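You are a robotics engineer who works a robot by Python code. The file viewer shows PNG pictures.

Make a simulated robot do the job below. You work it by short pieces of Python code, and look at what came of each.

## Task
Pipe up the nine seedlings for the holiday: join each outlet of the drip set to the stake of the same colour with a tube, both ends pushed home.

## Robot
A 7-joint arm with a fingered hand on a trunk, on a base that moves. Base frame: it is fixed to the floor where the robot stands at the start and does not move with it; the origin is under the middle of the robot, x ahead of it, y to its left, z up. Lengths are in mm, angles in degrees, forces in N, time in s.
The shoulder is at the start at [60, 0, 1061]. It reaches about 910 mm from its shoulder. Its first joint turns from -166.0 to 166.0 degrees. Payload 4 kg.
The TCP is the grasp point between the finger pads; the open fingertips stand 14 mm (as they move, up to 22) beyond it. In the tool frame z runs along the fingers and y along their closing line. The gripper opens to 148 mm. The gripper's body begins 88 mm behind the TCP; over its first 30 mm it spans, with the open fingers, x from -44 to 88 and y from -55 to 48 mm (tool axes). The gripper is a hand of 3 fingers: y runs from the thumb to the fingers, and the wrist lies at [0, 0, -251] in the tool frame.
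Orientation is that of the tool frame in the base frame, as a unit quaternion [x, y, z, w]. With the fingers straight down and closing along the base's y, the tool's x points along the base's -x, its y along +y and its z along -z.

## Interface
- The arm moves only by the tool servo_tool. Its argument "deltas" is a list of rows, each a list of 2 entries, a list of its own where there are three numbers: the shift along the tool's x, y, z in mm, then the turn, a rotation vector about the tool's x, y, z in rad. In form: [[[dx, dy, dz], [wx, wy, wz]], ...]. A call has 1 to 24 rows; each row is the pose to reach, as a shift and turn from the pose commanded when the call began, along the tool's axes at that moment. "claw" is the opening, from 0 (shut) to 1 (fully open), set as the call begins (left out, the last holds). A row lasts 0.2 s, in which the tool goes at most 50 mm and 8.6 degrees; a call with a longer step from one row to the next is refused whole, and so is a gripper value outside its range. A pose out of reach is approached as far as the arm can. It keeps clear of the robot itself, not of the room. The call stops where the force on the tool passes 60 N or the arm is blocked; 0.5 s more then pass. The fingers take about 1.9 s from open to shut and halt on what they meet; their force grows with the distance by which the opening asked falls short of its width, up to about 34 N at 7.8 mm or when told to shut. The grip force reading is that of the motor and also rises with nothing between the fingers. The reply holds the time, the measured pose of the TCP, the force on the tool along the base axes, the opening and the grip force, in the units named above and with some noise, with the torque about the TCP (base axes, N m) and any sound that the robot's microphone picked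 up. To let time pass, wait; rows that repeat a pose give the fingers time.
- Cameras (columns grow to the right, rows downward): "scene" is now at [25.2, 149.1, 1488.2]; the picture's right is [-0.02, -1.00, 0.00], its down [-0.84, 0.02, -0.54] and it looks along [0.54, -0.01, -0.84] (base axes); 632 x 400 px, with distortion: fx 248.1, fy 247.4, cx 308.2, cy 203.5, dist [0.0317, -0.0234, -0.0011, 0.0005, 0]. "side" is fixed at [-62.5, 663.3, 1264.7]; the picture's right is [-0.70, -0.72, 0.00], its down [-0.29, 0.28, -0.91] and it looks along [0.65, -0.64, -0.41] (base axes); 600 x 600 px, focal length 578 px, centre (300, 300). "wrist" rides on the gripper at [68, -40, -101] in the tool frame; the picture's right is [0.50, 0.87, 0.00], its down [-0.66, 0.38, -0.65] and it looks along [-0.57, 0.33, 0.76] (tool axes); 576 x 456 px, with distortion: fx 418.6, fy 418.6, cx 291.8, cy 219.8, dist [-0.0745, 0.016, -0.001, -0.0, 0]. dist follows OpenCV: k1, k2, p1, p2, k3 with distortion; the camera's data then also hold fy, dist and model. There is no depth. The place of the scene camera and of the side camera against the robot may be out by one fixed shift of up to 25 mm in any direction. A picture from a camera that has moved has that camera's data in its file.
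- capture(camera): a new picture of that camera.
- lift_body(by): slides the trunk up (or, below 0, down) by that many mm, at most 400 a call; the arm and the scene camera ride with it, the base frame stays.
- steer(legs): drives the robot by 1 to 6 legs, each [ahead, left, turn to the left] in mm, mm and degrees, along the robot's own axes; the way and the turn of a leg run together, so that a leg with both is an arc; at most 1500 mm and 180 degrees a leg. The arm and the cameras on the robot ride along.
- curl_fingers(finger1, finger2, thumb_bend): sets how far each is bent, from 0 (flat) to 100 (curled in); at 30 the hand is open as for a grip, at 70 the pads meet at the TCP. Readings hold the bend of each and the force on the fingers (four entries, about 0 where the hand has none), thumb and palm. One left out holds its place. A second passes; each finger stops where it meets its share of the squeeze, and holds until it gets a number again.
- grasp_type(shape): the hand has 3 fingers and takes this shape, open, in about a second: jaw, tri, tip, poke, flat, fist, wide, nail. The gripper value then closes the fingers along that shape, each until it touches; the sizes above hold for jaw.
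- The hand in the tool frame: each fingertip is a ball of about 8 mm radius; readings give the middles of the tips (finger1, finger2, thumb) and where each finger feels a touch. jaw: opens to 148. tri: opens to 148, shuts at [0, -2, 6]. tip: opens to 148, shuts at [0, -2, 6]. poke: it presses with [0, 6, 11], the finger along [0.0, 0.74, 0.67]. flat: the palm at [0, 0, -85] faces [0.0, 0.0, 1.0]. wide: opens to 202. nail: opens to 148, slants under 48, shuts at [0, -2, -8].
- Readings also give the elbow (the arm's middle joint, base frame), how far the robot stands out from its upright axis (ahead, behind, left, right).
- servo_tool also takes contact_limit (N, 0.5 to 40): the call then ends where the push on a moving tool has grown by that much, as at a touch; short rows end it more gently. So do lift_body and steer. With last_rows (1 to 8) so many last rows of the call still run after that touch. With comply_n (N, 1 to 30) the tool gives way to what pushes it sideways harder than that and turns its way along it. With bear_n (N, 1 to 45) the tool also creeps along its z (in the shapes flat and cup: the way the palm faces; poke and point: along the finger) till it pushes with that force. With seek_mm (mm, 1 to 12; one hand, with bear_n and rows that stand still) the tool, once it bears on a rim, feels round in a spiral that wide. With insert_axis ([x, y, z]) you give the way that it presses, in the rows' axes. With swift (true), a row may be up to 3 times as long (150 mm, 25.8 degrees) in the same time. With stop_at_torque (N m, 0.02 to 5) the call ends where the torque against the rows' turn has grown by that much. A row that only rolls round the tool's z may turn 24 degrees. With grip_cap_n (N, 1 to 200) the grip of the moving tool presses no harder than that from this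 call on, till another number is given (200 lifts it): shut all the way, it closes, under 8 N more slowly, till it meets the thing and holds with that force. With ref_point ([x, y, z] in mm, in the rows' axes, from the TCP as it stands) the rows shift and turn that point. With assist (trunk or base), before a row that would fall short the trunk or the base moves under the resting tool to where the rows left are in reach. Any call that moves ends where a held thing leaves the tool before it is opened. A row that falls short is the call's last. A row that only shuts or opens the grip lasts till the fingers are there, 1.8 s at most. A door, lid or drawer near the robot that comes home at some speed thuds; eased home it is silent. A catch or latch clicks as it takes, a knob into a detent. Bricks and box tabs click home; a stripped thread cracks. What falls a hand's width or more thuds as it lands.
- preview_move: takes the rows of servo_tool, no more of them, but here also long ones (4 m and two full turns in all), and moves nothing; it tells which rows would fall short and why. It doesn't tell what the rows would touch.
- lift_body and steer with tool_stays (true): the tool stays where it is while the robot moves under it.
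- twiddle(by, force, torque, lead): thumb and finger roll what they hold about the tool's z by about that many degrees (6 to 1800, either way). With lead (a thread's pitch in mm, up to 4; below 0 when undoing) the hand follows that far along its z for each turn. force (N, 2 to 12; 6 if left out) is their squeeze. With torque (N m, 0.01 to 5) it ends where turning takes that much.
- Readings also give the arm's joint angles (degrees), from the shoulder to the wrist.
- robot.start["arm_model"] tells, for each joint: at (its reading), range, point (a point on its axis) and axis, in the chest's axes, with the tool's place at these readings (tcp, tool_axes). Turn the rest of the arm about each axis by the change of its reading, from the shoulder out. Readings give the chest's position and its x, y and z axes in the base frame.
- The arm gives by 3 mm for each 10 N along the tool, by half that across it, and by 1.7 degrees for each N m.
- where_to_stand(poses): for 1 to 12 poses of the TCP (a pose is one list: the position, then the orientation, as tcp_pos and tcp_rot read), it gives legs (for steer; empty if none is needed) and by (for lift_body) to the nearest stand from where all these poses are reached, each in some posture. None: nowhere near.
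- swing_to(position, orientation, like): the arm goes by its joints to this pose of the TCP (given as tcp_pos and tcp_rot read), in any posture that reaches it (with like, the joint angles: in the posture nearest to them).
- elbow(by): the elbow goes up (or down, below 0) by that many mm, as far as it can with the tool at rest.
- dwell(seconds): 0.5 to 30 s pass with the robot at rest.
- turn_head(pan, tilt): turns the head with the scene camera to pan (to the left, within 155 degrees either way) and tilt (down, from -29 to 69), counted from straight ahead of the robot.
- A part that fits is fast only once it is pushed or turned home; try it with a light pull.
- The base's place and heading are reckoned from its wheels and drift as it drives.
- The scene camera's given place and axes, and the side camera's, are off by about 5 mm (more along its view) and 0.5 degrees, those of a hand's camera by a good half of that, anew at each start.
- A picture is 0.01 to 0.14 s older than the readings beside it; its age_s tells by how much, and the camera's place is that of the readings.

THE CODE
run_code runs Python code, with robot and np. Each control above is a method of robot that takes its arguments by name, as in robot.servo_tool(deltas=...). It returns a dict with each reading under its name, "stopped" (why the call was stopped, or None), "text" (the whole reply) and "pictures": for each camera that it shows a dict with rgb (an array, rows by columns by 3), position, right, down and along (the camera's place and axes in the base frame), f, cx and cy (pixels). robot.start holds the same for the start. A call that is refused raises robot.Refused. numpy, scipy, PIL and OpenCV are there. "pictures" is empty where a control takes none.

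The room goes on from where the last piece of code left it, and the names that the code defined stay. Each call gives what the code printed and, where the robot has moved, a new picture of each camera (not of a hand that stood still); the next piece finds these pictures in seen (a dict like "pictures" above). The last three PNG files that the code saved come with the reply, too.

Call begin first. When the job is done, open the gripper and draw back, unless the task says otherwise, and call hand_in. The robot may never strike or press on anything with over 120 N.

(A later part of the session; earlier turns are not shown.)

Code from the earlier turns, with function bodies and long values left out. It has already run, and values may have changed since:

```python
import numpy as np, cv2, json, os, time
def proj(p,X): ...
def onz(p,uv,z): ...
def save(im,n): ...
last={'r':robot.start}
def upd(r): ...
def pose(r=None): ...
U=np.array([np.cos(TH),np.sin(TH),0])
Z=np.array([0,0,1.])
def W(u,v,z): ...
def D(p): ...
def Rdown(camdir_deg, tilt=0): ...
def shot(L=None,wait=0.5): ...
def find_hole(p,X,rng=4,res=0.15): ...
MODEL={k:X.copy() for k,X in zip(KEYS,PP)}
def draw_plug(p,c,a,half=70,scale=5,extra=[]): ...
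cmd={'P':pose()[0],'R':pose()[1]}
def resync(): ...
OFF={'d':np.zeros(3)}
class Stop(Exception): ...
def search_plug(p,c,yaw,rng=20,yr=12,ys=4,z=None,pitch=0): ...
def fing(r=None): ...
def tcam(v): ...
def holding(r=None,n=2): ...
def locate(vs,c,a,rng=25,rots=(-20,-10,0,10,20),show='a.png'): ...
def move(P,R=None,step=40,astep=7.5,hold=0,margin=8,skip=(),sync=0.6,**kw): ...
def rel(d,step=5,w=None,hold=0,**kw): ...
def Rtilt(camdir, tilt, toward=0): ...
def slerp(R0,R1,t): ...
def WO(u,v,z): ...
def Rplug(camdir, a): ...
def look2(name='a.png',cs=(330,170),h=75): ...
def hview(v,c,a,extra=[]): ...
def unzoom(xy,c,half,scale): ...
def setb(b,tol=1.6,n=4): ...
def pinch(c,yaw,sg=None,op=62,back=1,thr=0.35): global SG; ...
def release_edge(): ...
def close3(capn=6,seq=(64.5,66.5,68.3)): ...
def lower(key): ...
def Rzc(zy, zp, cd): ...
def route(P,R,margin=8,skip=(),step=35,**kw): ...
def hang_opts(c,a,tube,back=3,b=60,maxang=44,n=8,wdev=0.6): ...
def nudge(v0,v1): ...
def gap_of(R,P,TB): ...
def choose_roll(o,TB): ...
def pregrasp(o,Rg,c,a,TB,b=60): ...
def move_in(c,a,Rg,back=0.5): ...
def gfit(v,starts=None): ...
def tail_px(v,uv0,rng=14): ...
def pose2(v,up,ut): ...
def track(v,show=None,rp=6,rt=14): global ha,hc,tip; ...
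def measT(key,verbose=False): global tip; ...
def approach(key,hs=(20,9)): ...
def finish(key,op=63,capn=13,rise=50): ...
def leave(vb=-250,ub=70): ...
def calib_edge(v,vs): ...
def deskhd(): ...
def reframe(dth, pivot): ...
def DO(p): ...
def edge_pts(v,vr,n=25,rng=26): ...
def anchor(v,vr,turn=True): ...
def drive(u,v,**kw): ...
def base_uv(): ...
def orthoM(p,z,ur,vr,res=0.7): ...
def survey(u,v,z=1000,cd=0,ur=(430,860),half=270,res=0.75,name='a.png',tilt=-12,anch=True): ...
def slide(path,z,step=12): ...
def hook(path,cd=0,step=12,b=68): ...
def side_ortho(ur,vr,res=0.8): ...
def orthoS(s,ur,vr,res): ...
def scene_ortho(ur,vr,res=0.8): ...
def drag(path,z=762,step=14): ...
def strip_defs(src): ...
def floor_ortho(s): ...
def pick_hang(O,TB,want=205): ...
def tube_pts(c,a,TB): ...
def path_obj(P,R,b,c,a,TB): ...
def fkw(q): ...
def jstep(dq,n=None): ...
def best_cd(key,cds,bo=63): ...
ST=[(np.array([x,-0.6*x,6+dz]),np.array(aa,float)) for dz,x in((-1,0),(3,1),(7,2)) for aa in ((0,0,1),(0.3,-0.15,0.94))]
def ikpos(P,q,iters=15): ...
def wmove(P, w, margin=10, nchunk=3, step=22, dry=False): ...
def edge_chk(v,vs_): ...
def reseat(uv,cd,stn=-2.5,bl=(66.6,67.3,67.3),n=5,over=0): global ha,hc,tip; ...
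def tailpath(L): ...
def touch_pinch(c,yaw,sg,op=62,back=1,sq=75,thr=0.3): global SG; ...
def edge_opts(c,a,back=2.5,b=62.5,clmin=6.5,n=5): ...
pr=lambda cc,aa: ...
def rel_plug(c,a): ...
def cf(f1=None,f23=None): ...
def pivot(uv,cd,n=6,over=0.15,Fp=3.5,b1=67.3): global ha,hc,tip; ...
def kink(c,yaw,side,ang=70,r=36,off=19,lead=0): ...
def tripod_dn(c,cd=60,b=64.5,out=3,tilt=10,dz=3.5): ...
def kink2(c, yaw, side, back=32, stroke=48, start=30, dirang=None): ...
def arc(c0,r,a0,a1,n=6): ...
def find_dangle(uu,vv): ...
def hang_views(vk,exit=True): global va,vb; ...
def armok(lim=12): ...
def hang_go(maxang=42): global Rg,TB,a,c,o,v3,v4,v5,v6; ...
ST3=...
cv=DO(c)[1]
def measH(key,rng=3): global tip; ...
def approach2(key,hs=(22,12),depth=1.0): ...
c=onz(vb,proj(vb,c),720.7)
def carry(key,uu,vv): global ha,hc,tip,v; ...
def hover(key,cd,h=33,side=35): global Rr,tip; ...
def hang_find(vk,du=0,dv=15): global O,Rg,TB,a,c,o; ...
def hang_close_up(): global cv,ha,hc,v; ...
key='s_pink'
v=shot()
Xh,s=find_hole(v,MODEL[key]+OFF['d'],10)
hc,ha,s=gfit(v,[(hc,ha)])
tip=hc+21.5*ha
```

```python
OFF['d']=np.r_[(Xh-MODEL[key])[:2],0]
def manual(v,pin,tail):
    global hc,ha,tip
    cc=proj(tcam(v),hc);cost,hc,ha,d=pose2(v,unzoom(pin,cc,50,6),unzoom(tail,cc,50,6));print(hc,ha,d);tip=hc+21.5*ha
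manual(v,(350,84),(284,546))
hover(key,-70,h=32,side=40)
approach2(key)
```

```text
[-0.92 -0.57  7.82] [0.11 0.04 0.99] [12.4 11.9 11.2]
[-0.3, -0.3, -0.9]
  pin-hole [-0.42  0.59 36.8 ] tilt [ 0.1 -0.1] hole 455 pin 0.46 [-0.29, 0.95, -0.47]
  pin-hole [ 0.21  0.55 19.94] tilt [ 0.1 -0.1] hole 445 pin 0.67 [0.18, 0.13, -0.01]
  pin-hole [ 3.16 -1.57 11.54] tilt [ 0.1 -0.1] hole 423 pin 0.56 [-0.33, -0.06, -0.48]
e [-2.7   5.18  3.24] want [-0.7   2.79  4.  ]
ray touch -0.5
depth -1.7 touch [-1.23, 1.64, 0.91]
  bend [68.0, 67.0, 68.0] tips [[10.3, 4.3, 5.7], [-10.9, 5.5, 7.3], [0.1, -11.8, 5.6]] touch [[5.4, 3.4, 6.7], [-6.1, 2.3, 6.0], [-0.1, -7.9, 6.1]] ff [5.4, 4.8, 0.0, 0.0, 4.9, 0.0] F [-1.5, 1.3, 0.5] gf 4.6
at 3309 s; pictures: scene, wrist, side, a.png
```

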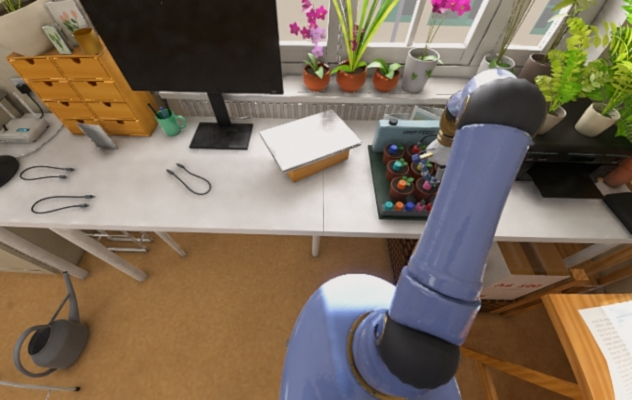

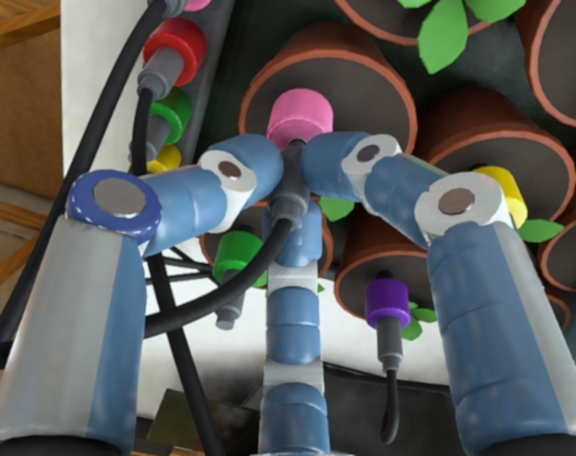

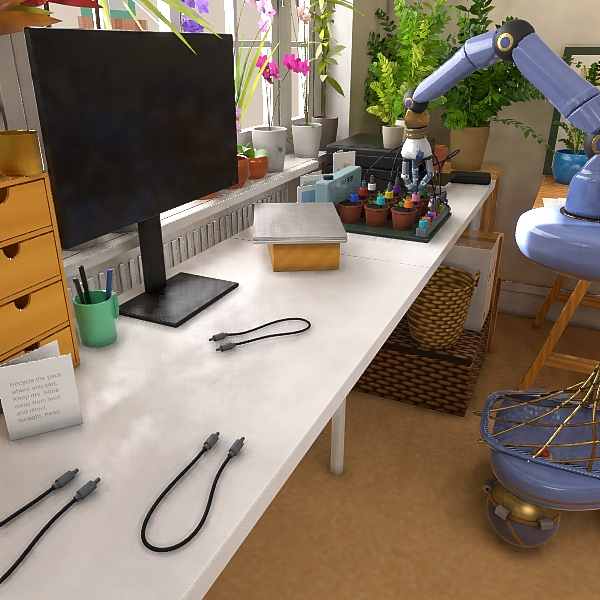

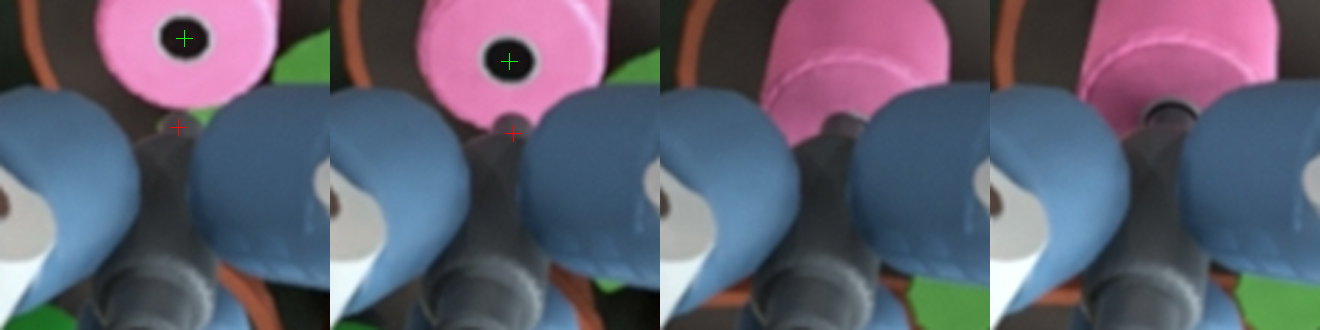

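```python
ok=finish(key,op=62,rise=30);print(ok,last['r']['contact_force'])
```

```text
2.0 dz 0.6 F [-0.1  1.1  2.4] [12.8, 12.5] 12.2 [69.0, 68.0, 67.0]  
3.5 dz 0.7 F [-0.1  1.9  4.7] [13.7, 12.8] 13.1 [69.0, 68.0, 67.0]  
5.0 dz 1.6 F [0.6 1.6 4.7] [14.1, 13.1] 12.6 [69.0, 68.0, 67.0]  
6.5 dz 1.9 F [0.4 1.9 6.8] [14.5, 13.0] 13.1 [69.0, 68.0, 67.0]  
8.0 dz 2.7 F [0.  1.4 8.2] [14.2, 13.3] 13.4 [69.0, 68.0, 67.0]  
9.5 dz 4.9 F [ 0.4  1.3 10.2] [14.6, 13.9] 14.0 [69.0, 68.0, 67.0]  
11.0 dz 5.4 F [-0.4  1.3 11.2] [14.4, 14.2] 14.4 [69.0, 68.0, 67.0]  
  >> ['heard: snap']
12.5 dz 7.0 F [0.7 0.4 8.4] [14.4, 14.5] 13.3 [69.0, 68.0, 67.0] SNAP 
14.0 dz 9.3 F [ 0.1  0.6 10.9] [14.3, 14.6] 14.0 [69.0, 68.0, 67.0] SNAP 
15.5 dz 9.6 F [ 0.9  0.2 12.7] [14.7, 15.3] 14.0 [69.0, 68.0, 67.0] SNAP 
17.0 dz 9.0 F [-0.1  0.9 15.2] [14.8, 15.7] 15.3 [69.0, 68.0, 67.0] SNAP 
F [0.03, 0.55, 0.94]
rise None
True [0.6, -0.6, 0.0]
at 3325 s; pictures: scene, wrist, side, a.png
```

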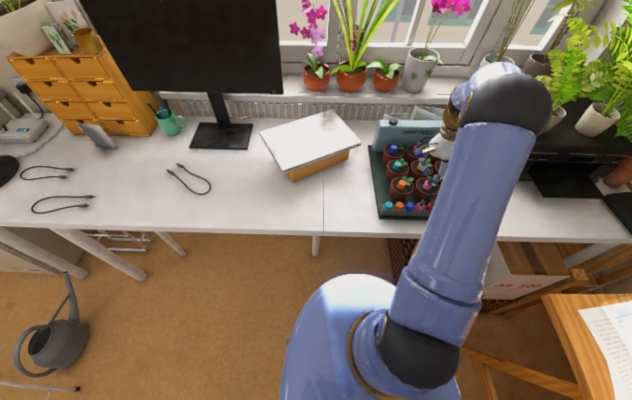

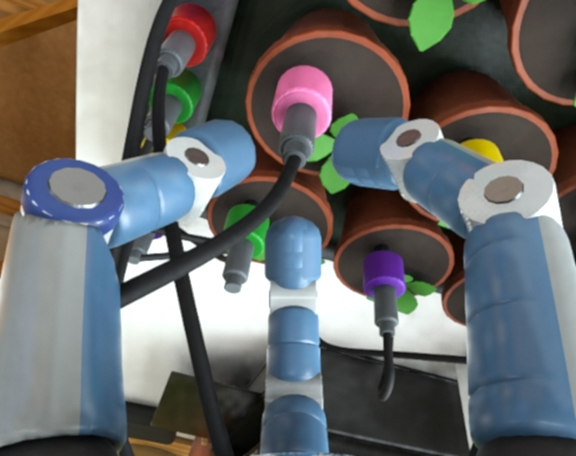

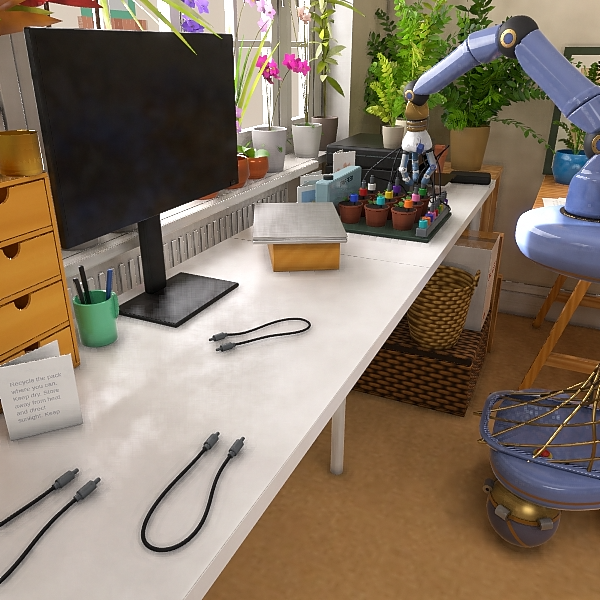

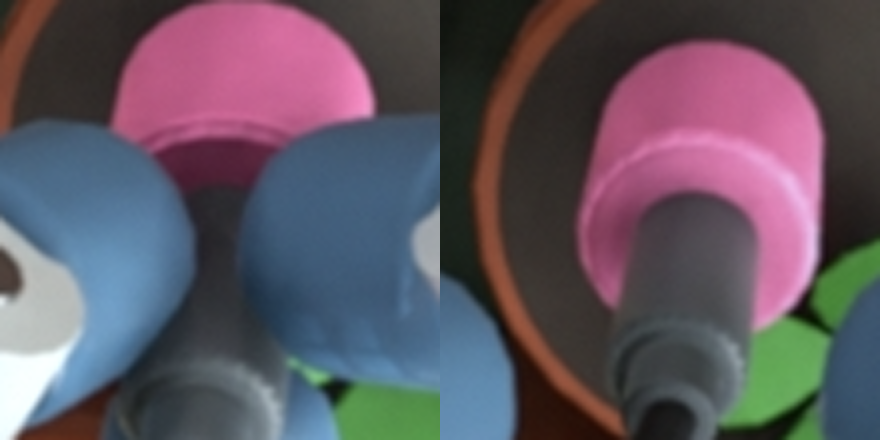

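```python
r=rel(W(22,28,25),step=8,contact_limit=4);print(r['stopped'])
r=rel(W(15,70,30),step=12,contact_limit=4);print(r['stopped'],DO(pose()[0]))
v=shot();look2('b.png')
```

```text
None
None [ 629.92 -981.63  943.  ]
at 3331 s; pictures: scene, wrist, side, b.png
```

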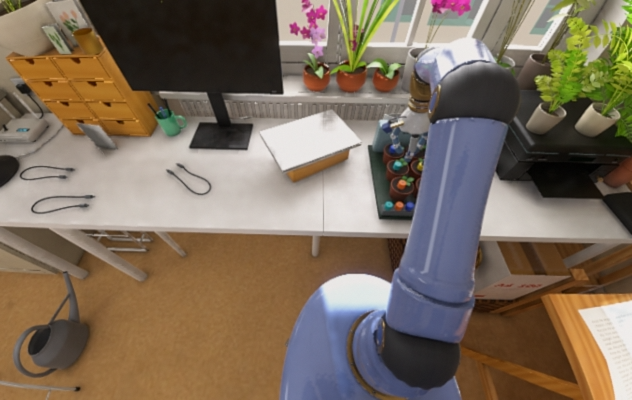

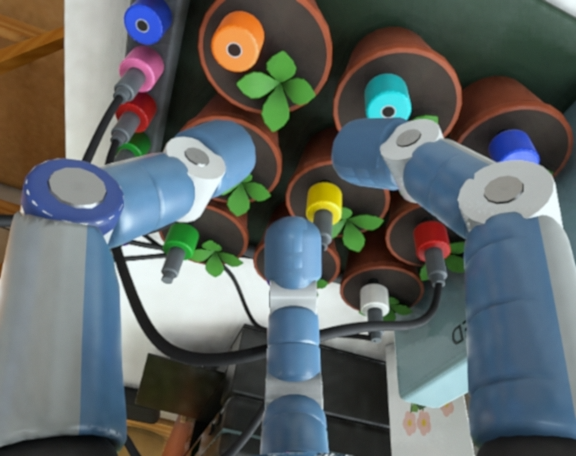

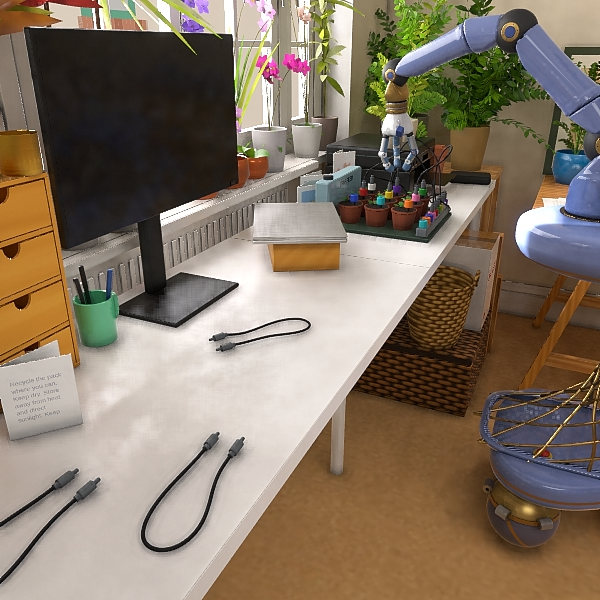

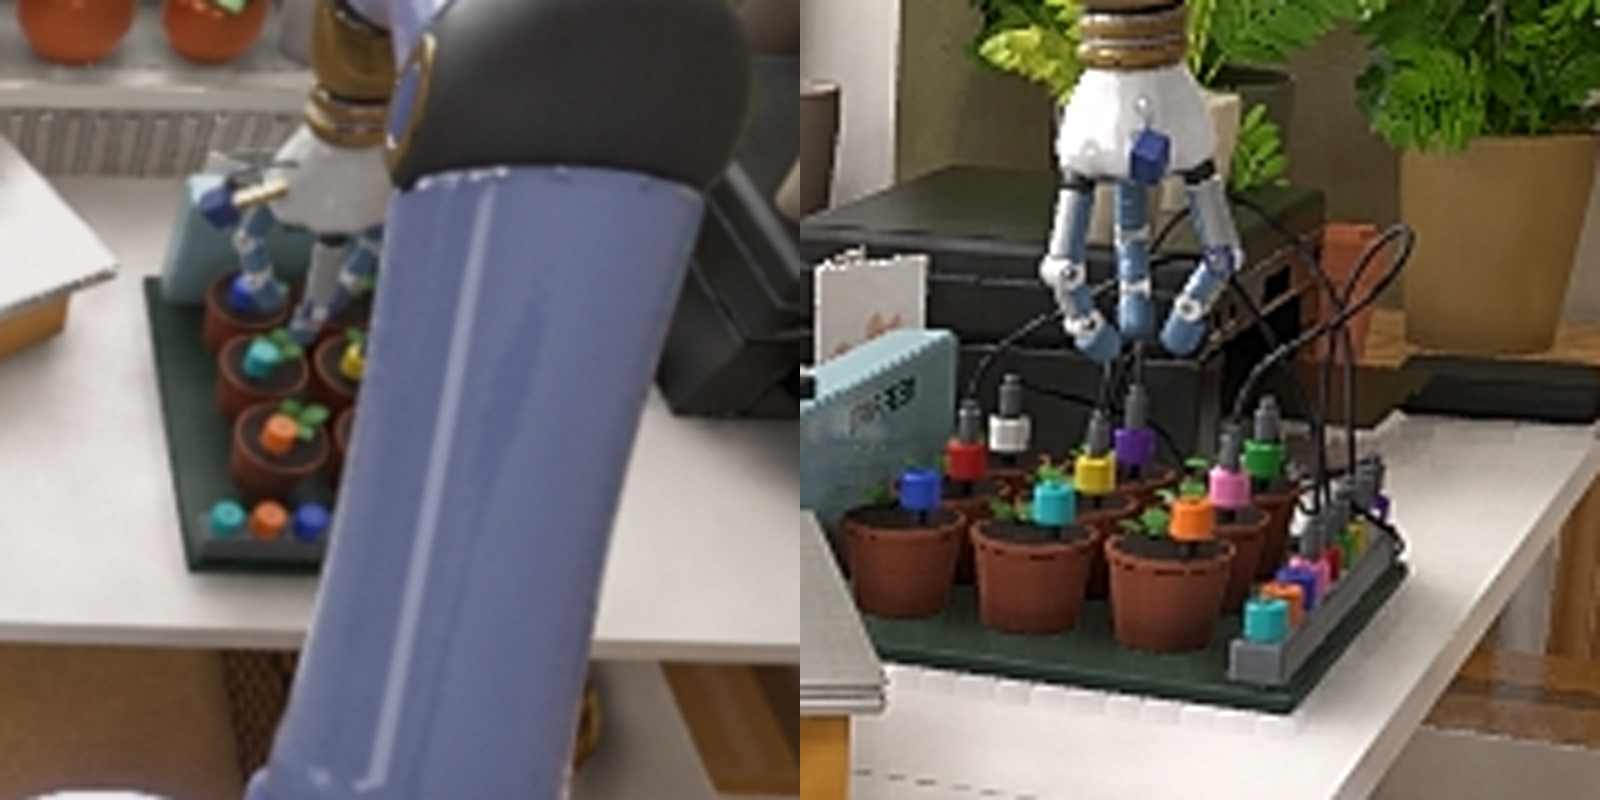

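```python
move(WO(620,-940,1050),Rdown(-40));move(WO(520,-880,1060),Rdown(0))
drive(40,-215);setb([40]*3);OFF['d']=OFF['d']+U*15
p=survey(490,-200,z=1000,ur=(420,900),half=280,res=0.7,name=None)
drive(105,-215)
p=survey(490,-90,z=960,ur=(420,900),half=280,res=0.7);print(base_uv(),D(OFF['d']))
```

```text
base [  61.81 -222.  ] 17.8 None
edge du 7.7 dth -1.24 inl 18 21
base [ 149.   -191.76] 15.9 None
edge du -4.3 dth 0.05 inl 16 18
[ 102.33 -215.86] [46.14 23.85  0.  ]
at 3346 s; pictures: scene, wrist, side, a.png
```

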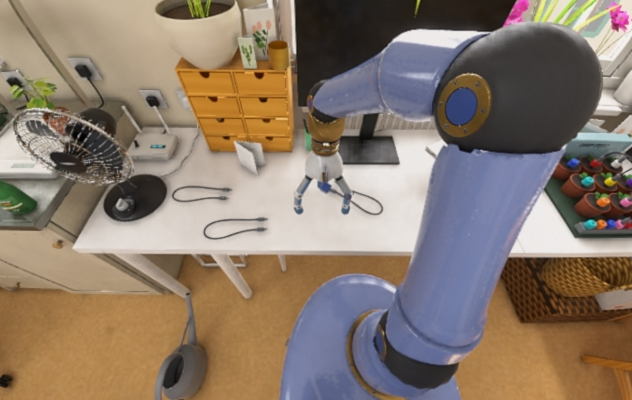

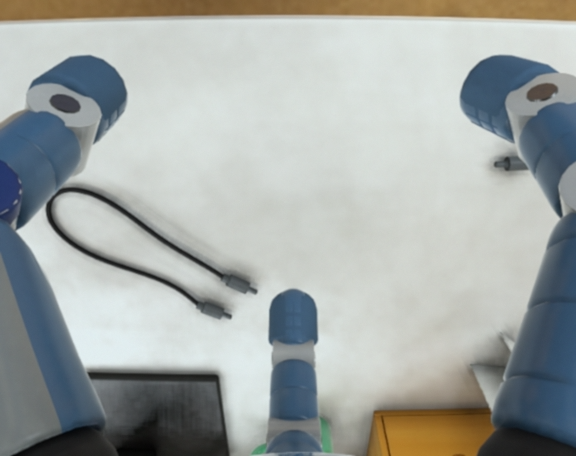

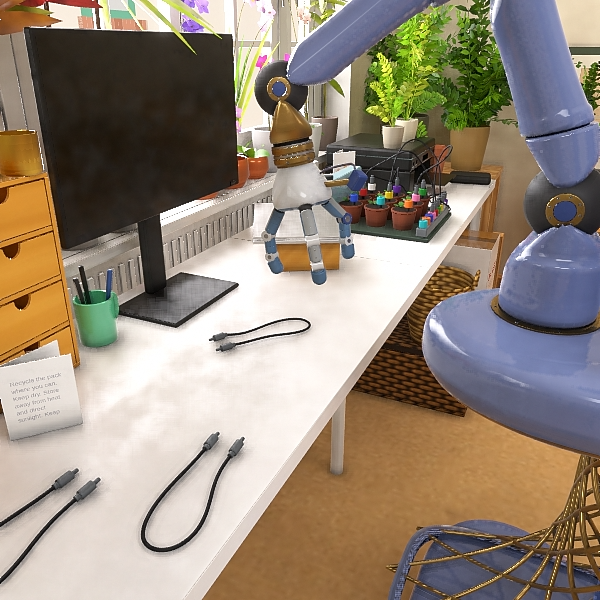

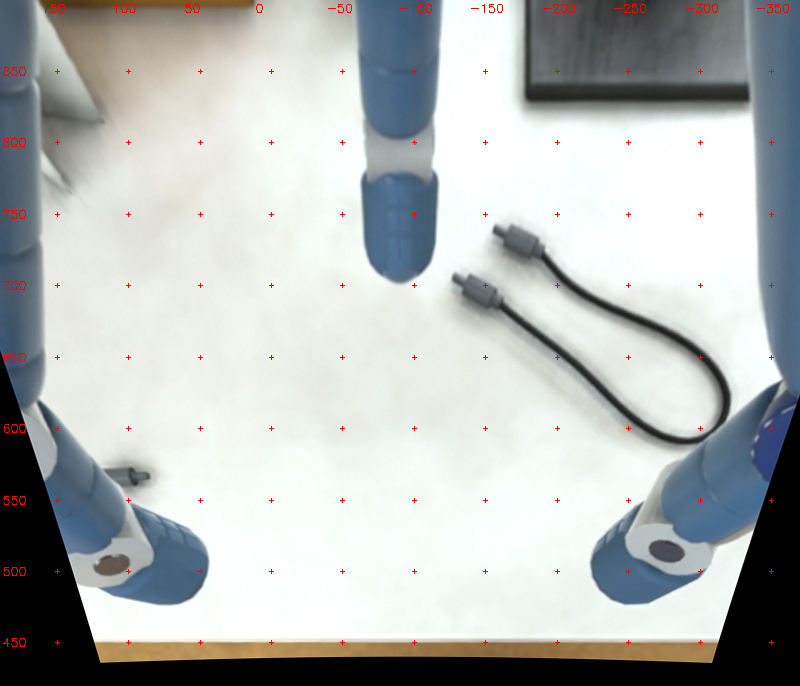

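```python
hook(arc((706,-178),135,260,165,n=9),cd=60,step=7)
setb([40]*3);p=survey(490,-250,z=960,ur=(420,900),half=280,res=0.7)
```

```text
touch z 750.2
edge du 1.0 dth -0.06 inl 17 17
at 3374 s; pictures: scene, wrist, side, a.png
```

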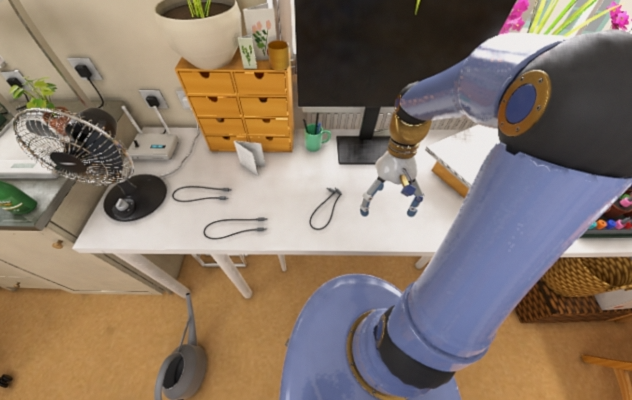

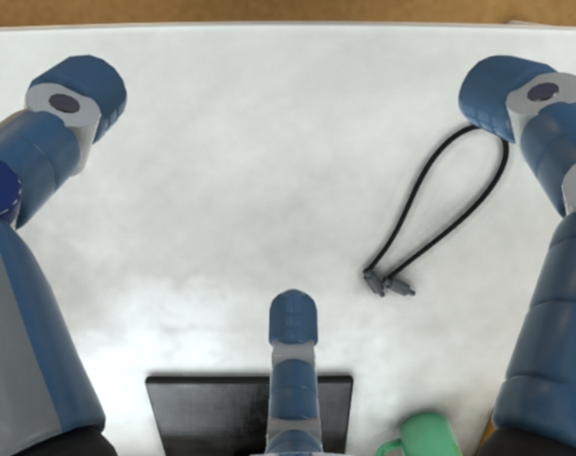

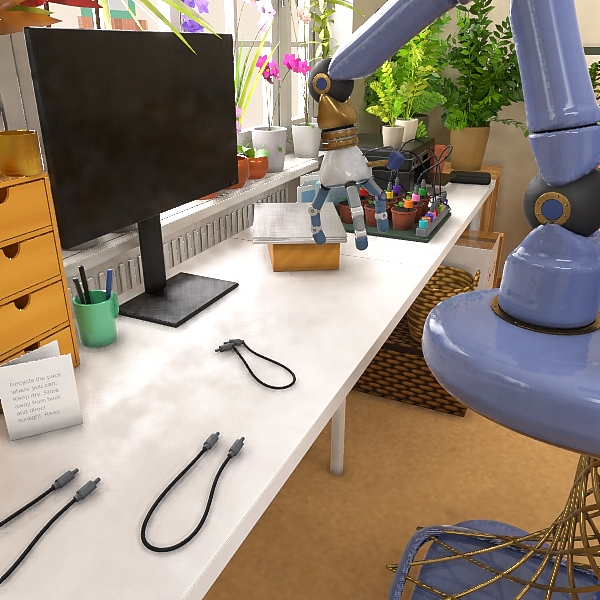

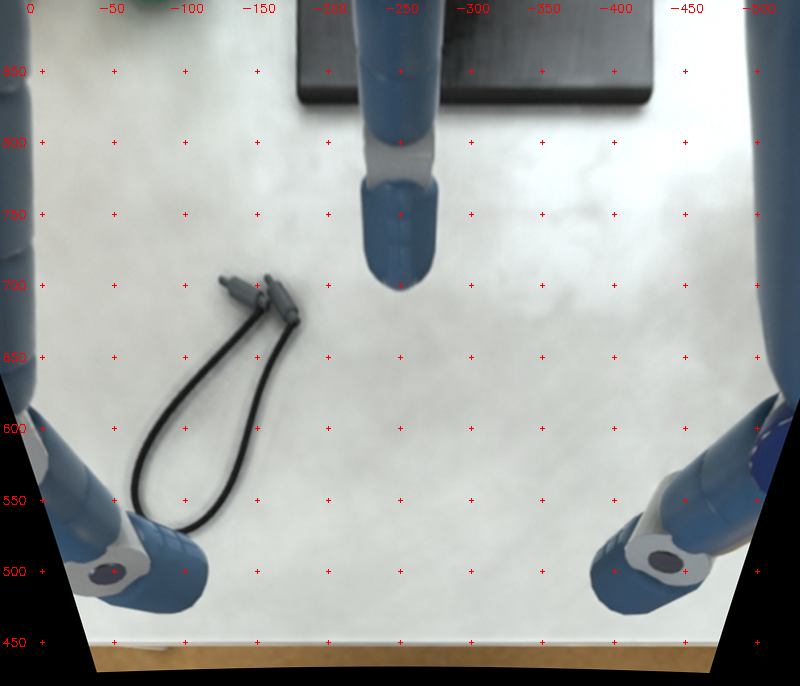

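```python
hook(arc((680,-168),125,183,117,n=7),cd=60,step=7)
setb([40]*3);p=survey(490,-230,z=960,ur=(420,900),half=280,res=0.7)
```

```text
touch z 750.3
edge du 0.4 dth 0.07 inl 18 18
at 3399 s; pictures: scene, wrist, side, a.png
```

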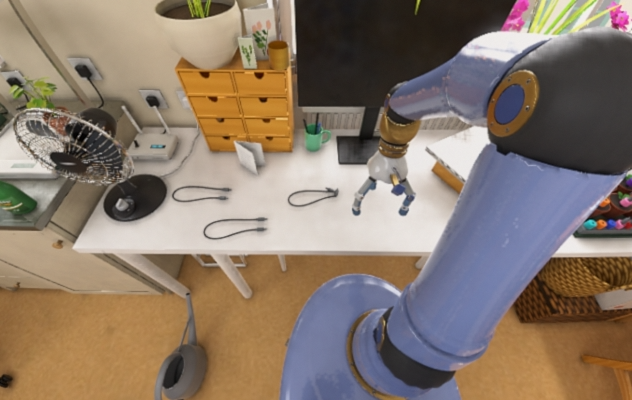

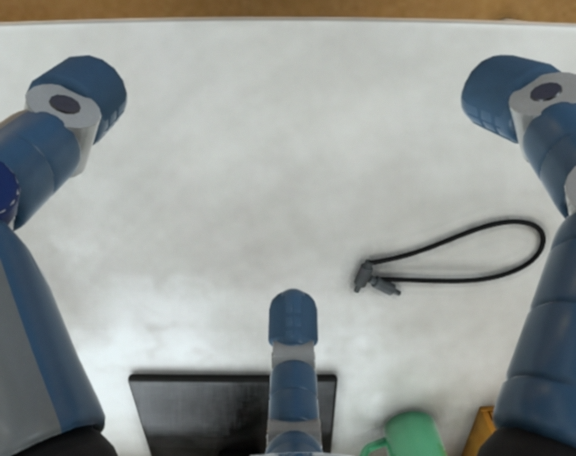

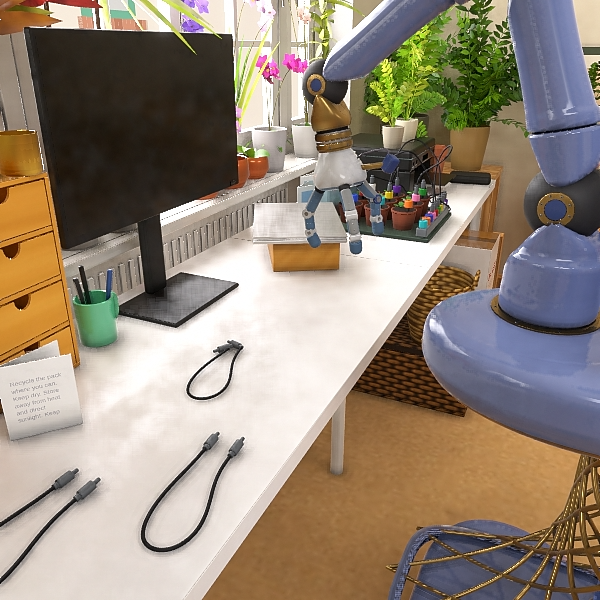

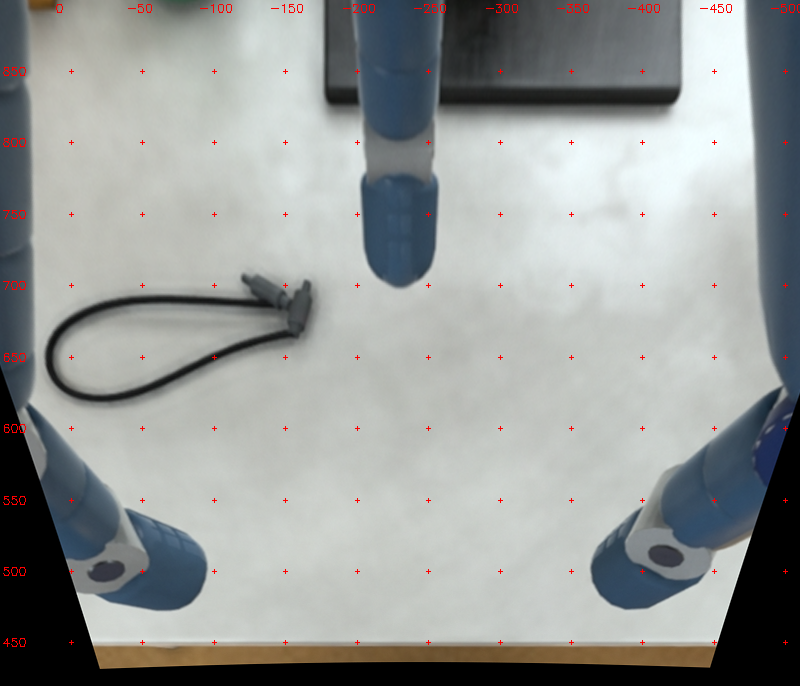

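```python
hook([(655,-35),(666,-80),(655,-112),(600,-122)],cd=60,step=8)
setb([40]*3);p=survey(490,-240,z=960,ur=(420,900),half=280,res=0.7)
```

```text
touch z 750.4
edge du 1.3 dth 0.07 inl 18 18
at 3420 s; pictures: scene, wrist, side, a.png
```

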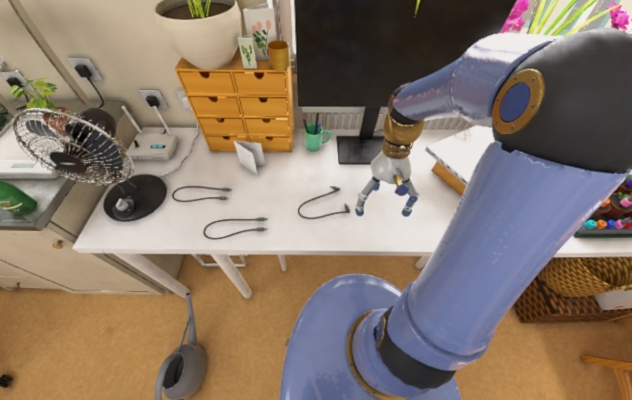

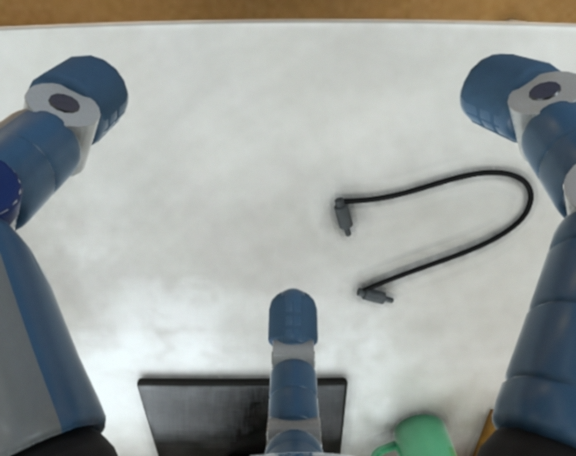

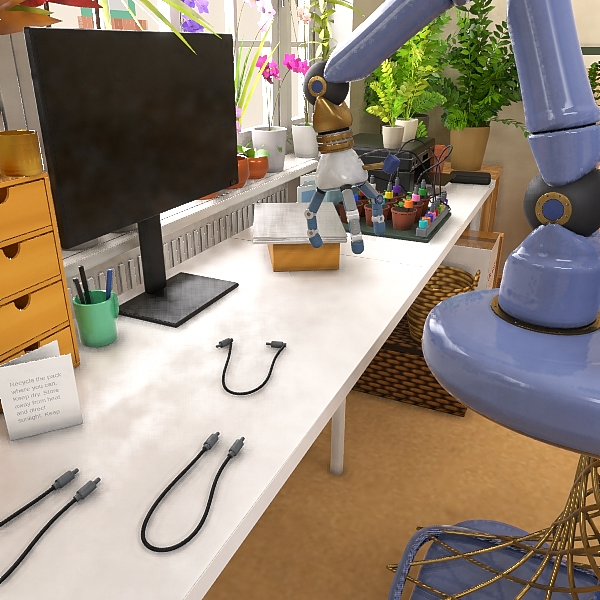

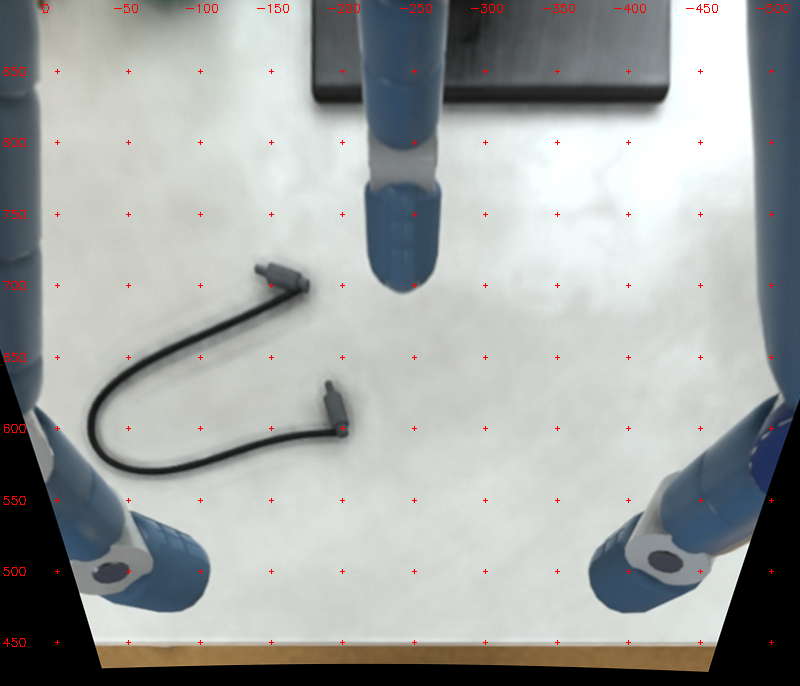

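```python
f=search_plug(p,WO(612,-196,741),18,rng=12,yr=12);print(DO(f[0]),f[1:])
c_,y_,R_=pinch(f[0],f[1],sg=-1,op=63,back=0)
drag(tailpath([(585,-203,14),(520,-200,-8),(465,-160,-35),(435,-110,-55)]),z=759)
fing();save(side_ortho((380,800),(-320,120),0.7),'b.png');print(last['r']['joint angles'])
```

```text
[ 610.42 -195.59  741.  ] (np.float64(16.11751307643911), np.float64(0.0), np.float64(0.7221286296844482))
plug [ 659.88 -171.37  741.  ] [16.13  0.    0.53] shift [0.89 1.01 0.  ]
touch dz -0.2
  bend [69.0, 66.0, 100.0] tips [[9.3, 3.0, 6.4], [-15.1, 5.6, 5.6], [0.4, 27.9, -39.6]] touch [[3.2, 3.3, 7.2], [-8.9, 5.1, 8.3], None] ff [4.0, 4.0, 0.0, 0.0, 0.0, 0.0] F [-0.1, 0.1, -1.4] gf 3.8
  bend [69.0, 66.0, 100.0] tips [[9.3, 3.0, 6.4], [-15.1, 5.6, 5.6], [0.4, 27.9, -39.6]] touch [[2.3, 4.0, 6.0], [-8.7, 4.9, 6.3], None] ff [4.0, 4.0, 0.0, 0.0, 0.1, 0.0] F [-0.4, -0.5, -0.2] gf 3.8
[-27.6, 32.7, -8.6, 139.2, 29.8, 9.7, 45.5]
at 3444 s; pictures: scene, wrist, side, a.png, b.png
```

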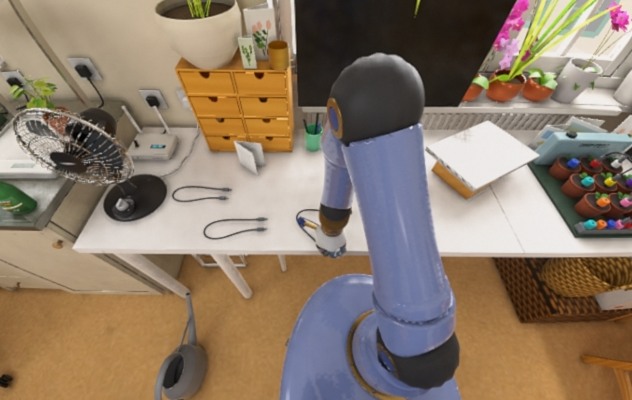

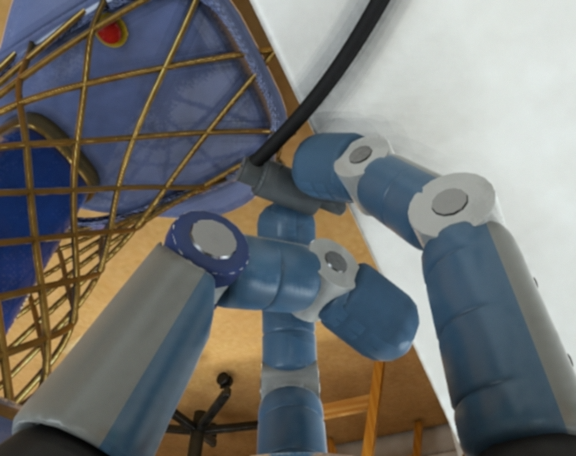

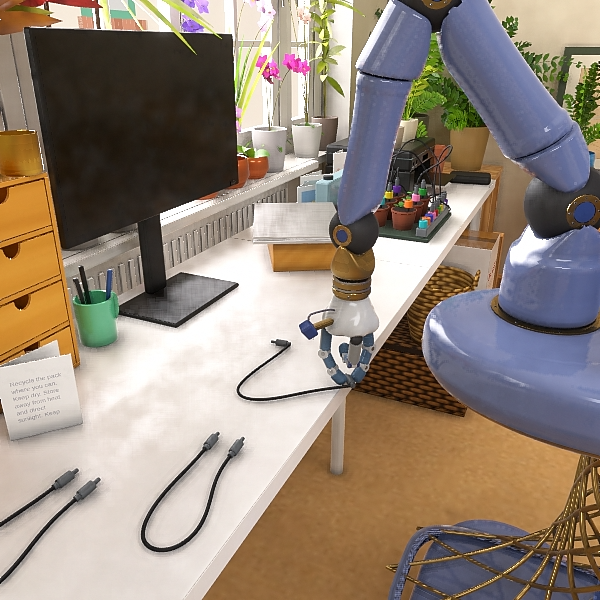

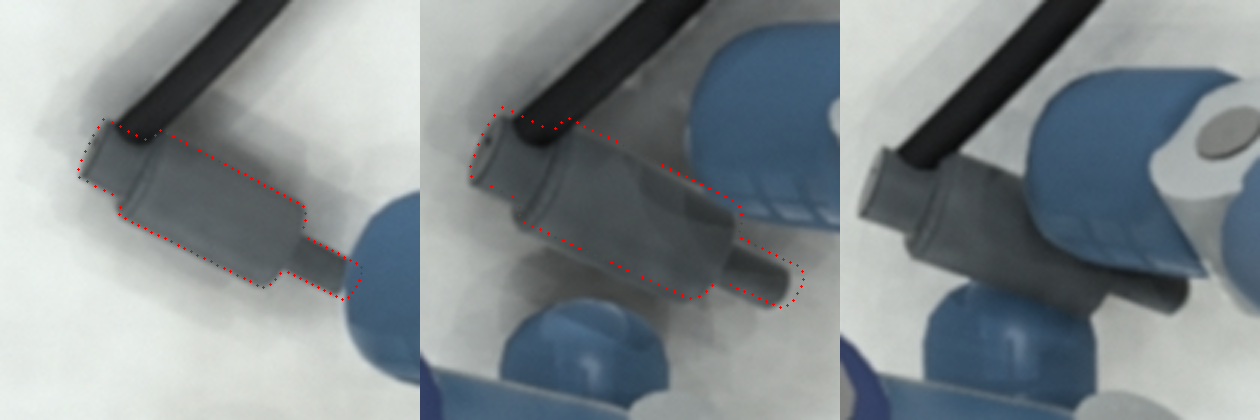

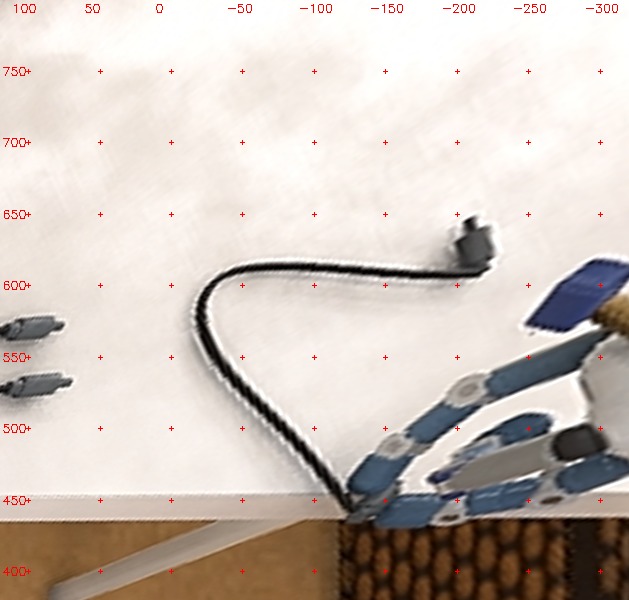

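```python
drag(tailpath([(417,-68,-74)]),z=757)
fing();release_edge()
move(WO(410,-70,850),Rdown(-70));move(WO(405,-80,850),Rtilt(0,-10));v1=shot();anchor(v1,(-200,40),turn=False)
save(side_ortho((380,750),(-260,90),0.7),'b.png');print(last['r']['joint angles'])
```

```text
bend [69.0, 66.0, 100.0] tips [[9.3, 3.0, 6.4], [-15.1, 5.6, 5.6], [0.4, 27.9, -39.6]] touch [[2.9, 3.7, 7.2], [-9.0, 5.0, 7.0], None] ff [4.1, 4.0, 0.0, 0.0, 0.0, 0.1] F [-0.8, 0.1, 0.1] gf 4.0
edge du -1.2 dth -0.01 inl 10 11
[-24.2, 17.9, 0.9, 134.9, 6.7, 36.5, -40.9]
at 3461 s; pictures: scene, wrist, side, b.png
```

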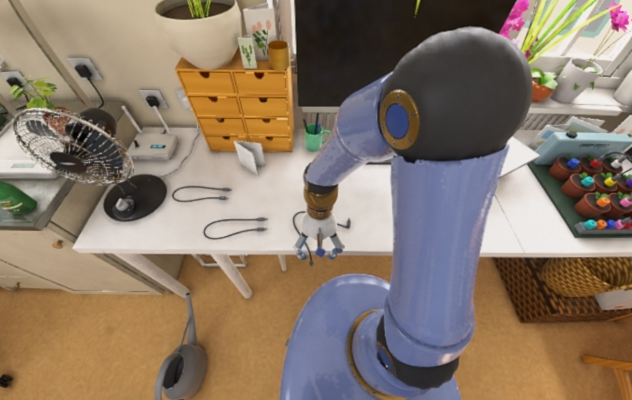

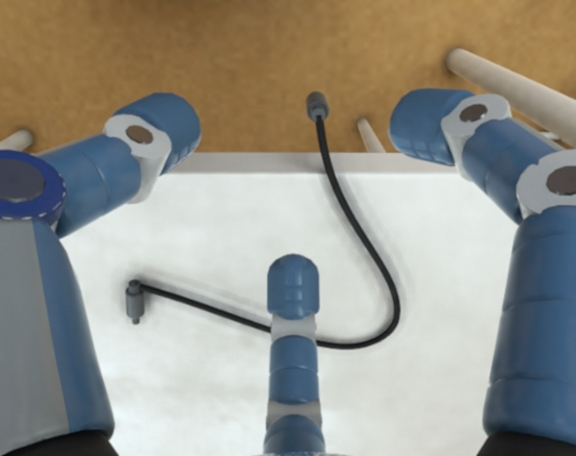

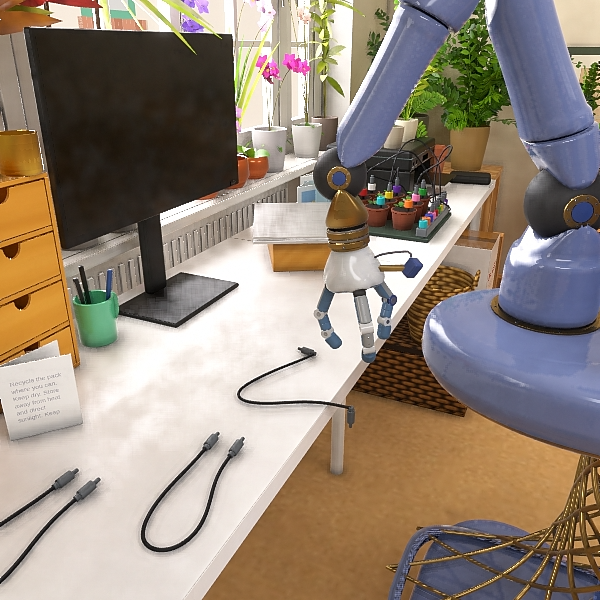

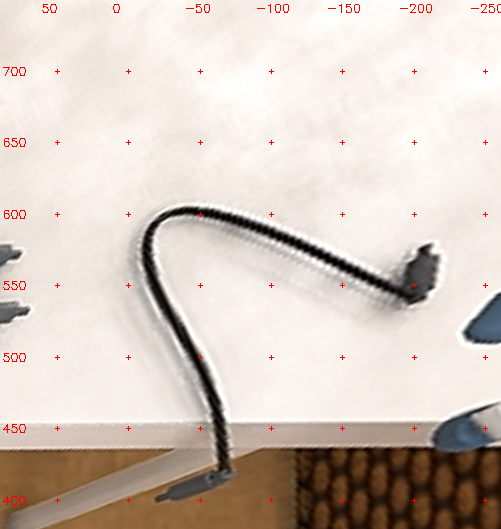

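```python
c0=onz(v1,(317,106),714);uu,vv=DO(c0)[:2];print(uu,vv)
drive(10,-170)
def find_dangle(uu,vv,z=719):
    move(WO(400,vv-5,850),Rtilt(0,-10));v1=shot();anchor(v1,(vv-125,vv+125),turn=False)
    move(WO(uu-30,vv+12,z+73),Rtilt(25,-5));va=shot()
    move(WO(uu-45,vv-15,z+45),Rtilt(-10,18));vb=shot()
    c,a,s=locate([v1,va,vb],WO(uu,vv,z),-Z,rng=20,rots=(-10,0,10));print(DO(c),a);return c,a
c,a=find_dangle(uu,vv,714)
```

```text
416.3794834918107 -65.78571623342401
base [  60.39 -146.1 ] 16.0 None
edge du 0.9 dth -0.03 inl 11 12
  >> ['out of reach, approached as far as the arm can: row 6 (row 6: joint 4 at its end (1 is at the shoulder); short by 7.0 mm and 7.0 degrees)']
  move: stopped None err 8.1 6.8
[-24.6, 31.0, -3.8, 146.7, 10.6, -11.5, -45.0]
Traceback (most recent call last):
  File "code386", line 8, in <module>
    c,a=find_dangle(uu,vv,714)
        ~~~~~~~~~~~^^^^^^^^^^^
  File "code386", line 6, in find_dangle
    move(WO(uu-45,vv-15,z+45),Rtilt(-10,18));vb=shot()
    ~~~~^^^^^^^^^^^^^^^^^^^^^^^^^^^^^^^^^^^^
  File "code51", line 42, in move
    if r['stopped'] or e>15 or ea>5: print(r['joint angles']);raise Stop('move failed')
                                                              ^^^^^^^^^^^^^^^^^^^^^^^^^
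Stop: move failed
at 3467 s; pictures: scene, wrist, side
```

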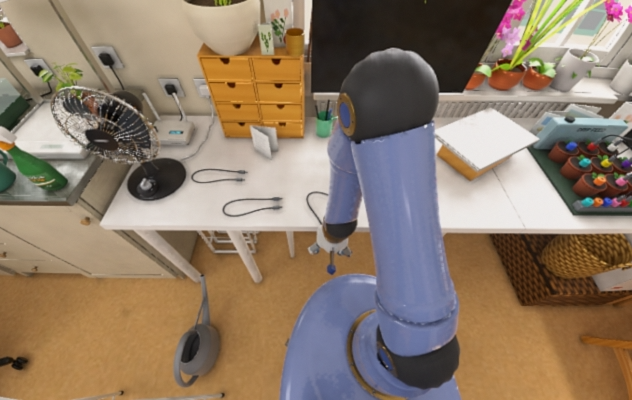

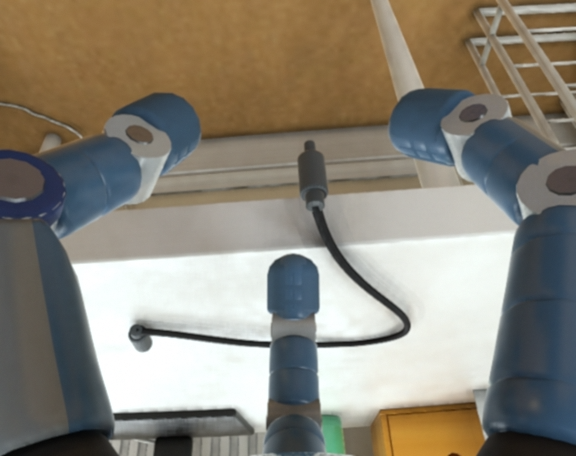

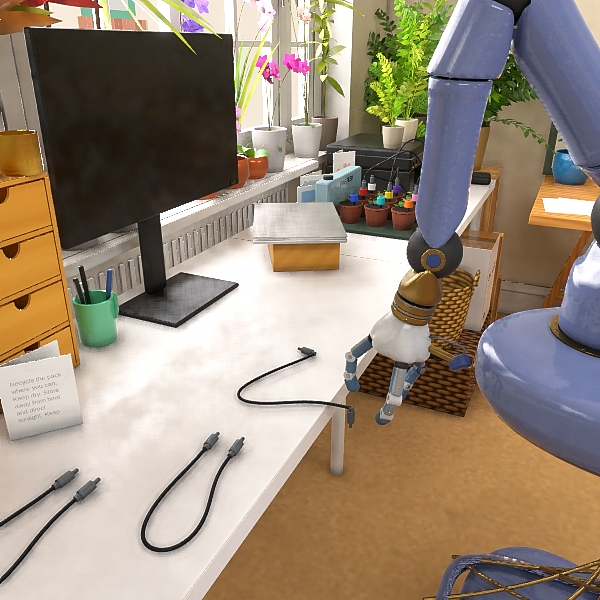

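```python
resync();vb=shot()
move(WO(uu-25,vv+12,790),Rtilt(25,-5));va=shot()
move(WO(400,vv-5,830),Rtilt(0,-10));v1=shot()
c,a,s=locate([v1,va,vb],WO(uu,vv,714),-Z,rng=20,rots=(-10,0,10),show='b.png');print(DO(c),a)
if s<0.4: raise Stop('poor')
move(WO(uu,vv,785),Rtilt(62,0))
v=tripod_dn(c-Z*1,cd=62,tilt=0,out=0,b=63)
hc,ha,s=gfit(v,ST)
```

```text
locate [0.92, 0.92, 0.46] [array([ 0.7, -0.1]), array([-2.1, -1.1]), array([1.5, 0.3])] -> [463.65 -44.95 719.34] [  5.1 -86.5] 0.54
[415.36 -68.16 719.34] [ 0.06  0.02 -1.  ]
clear (11.3, 'desk', 'f2_1')
None [-0.47 -0.47  1.06]
  bend [68.0, 67.0, 68.0] tips [[9.7, 5.9, 6.2], [-11.2, 6.1, 6.1], [0.2, -12.6, 5.8]] touch [[5.0, 3.2, 7.1], [-6.7, 3.3, 7.6], [0.3, -5.4, 5.9]] ff [4.4, 5.3, 0.1, 0.0, 5.1, 0.0] F [-0.2, -0.2, -1.1] gf 4.2
hc [-0.18 -0.29 10.66] ha [ 0.07 -0.01  1.  ] tilt 4 s 0.4 stations [-3.8 -5.4 -4.7] d [11.9 12.4 12.4]
at 3482 s; pictures: scene, wrist, side, b.png, a.png
```

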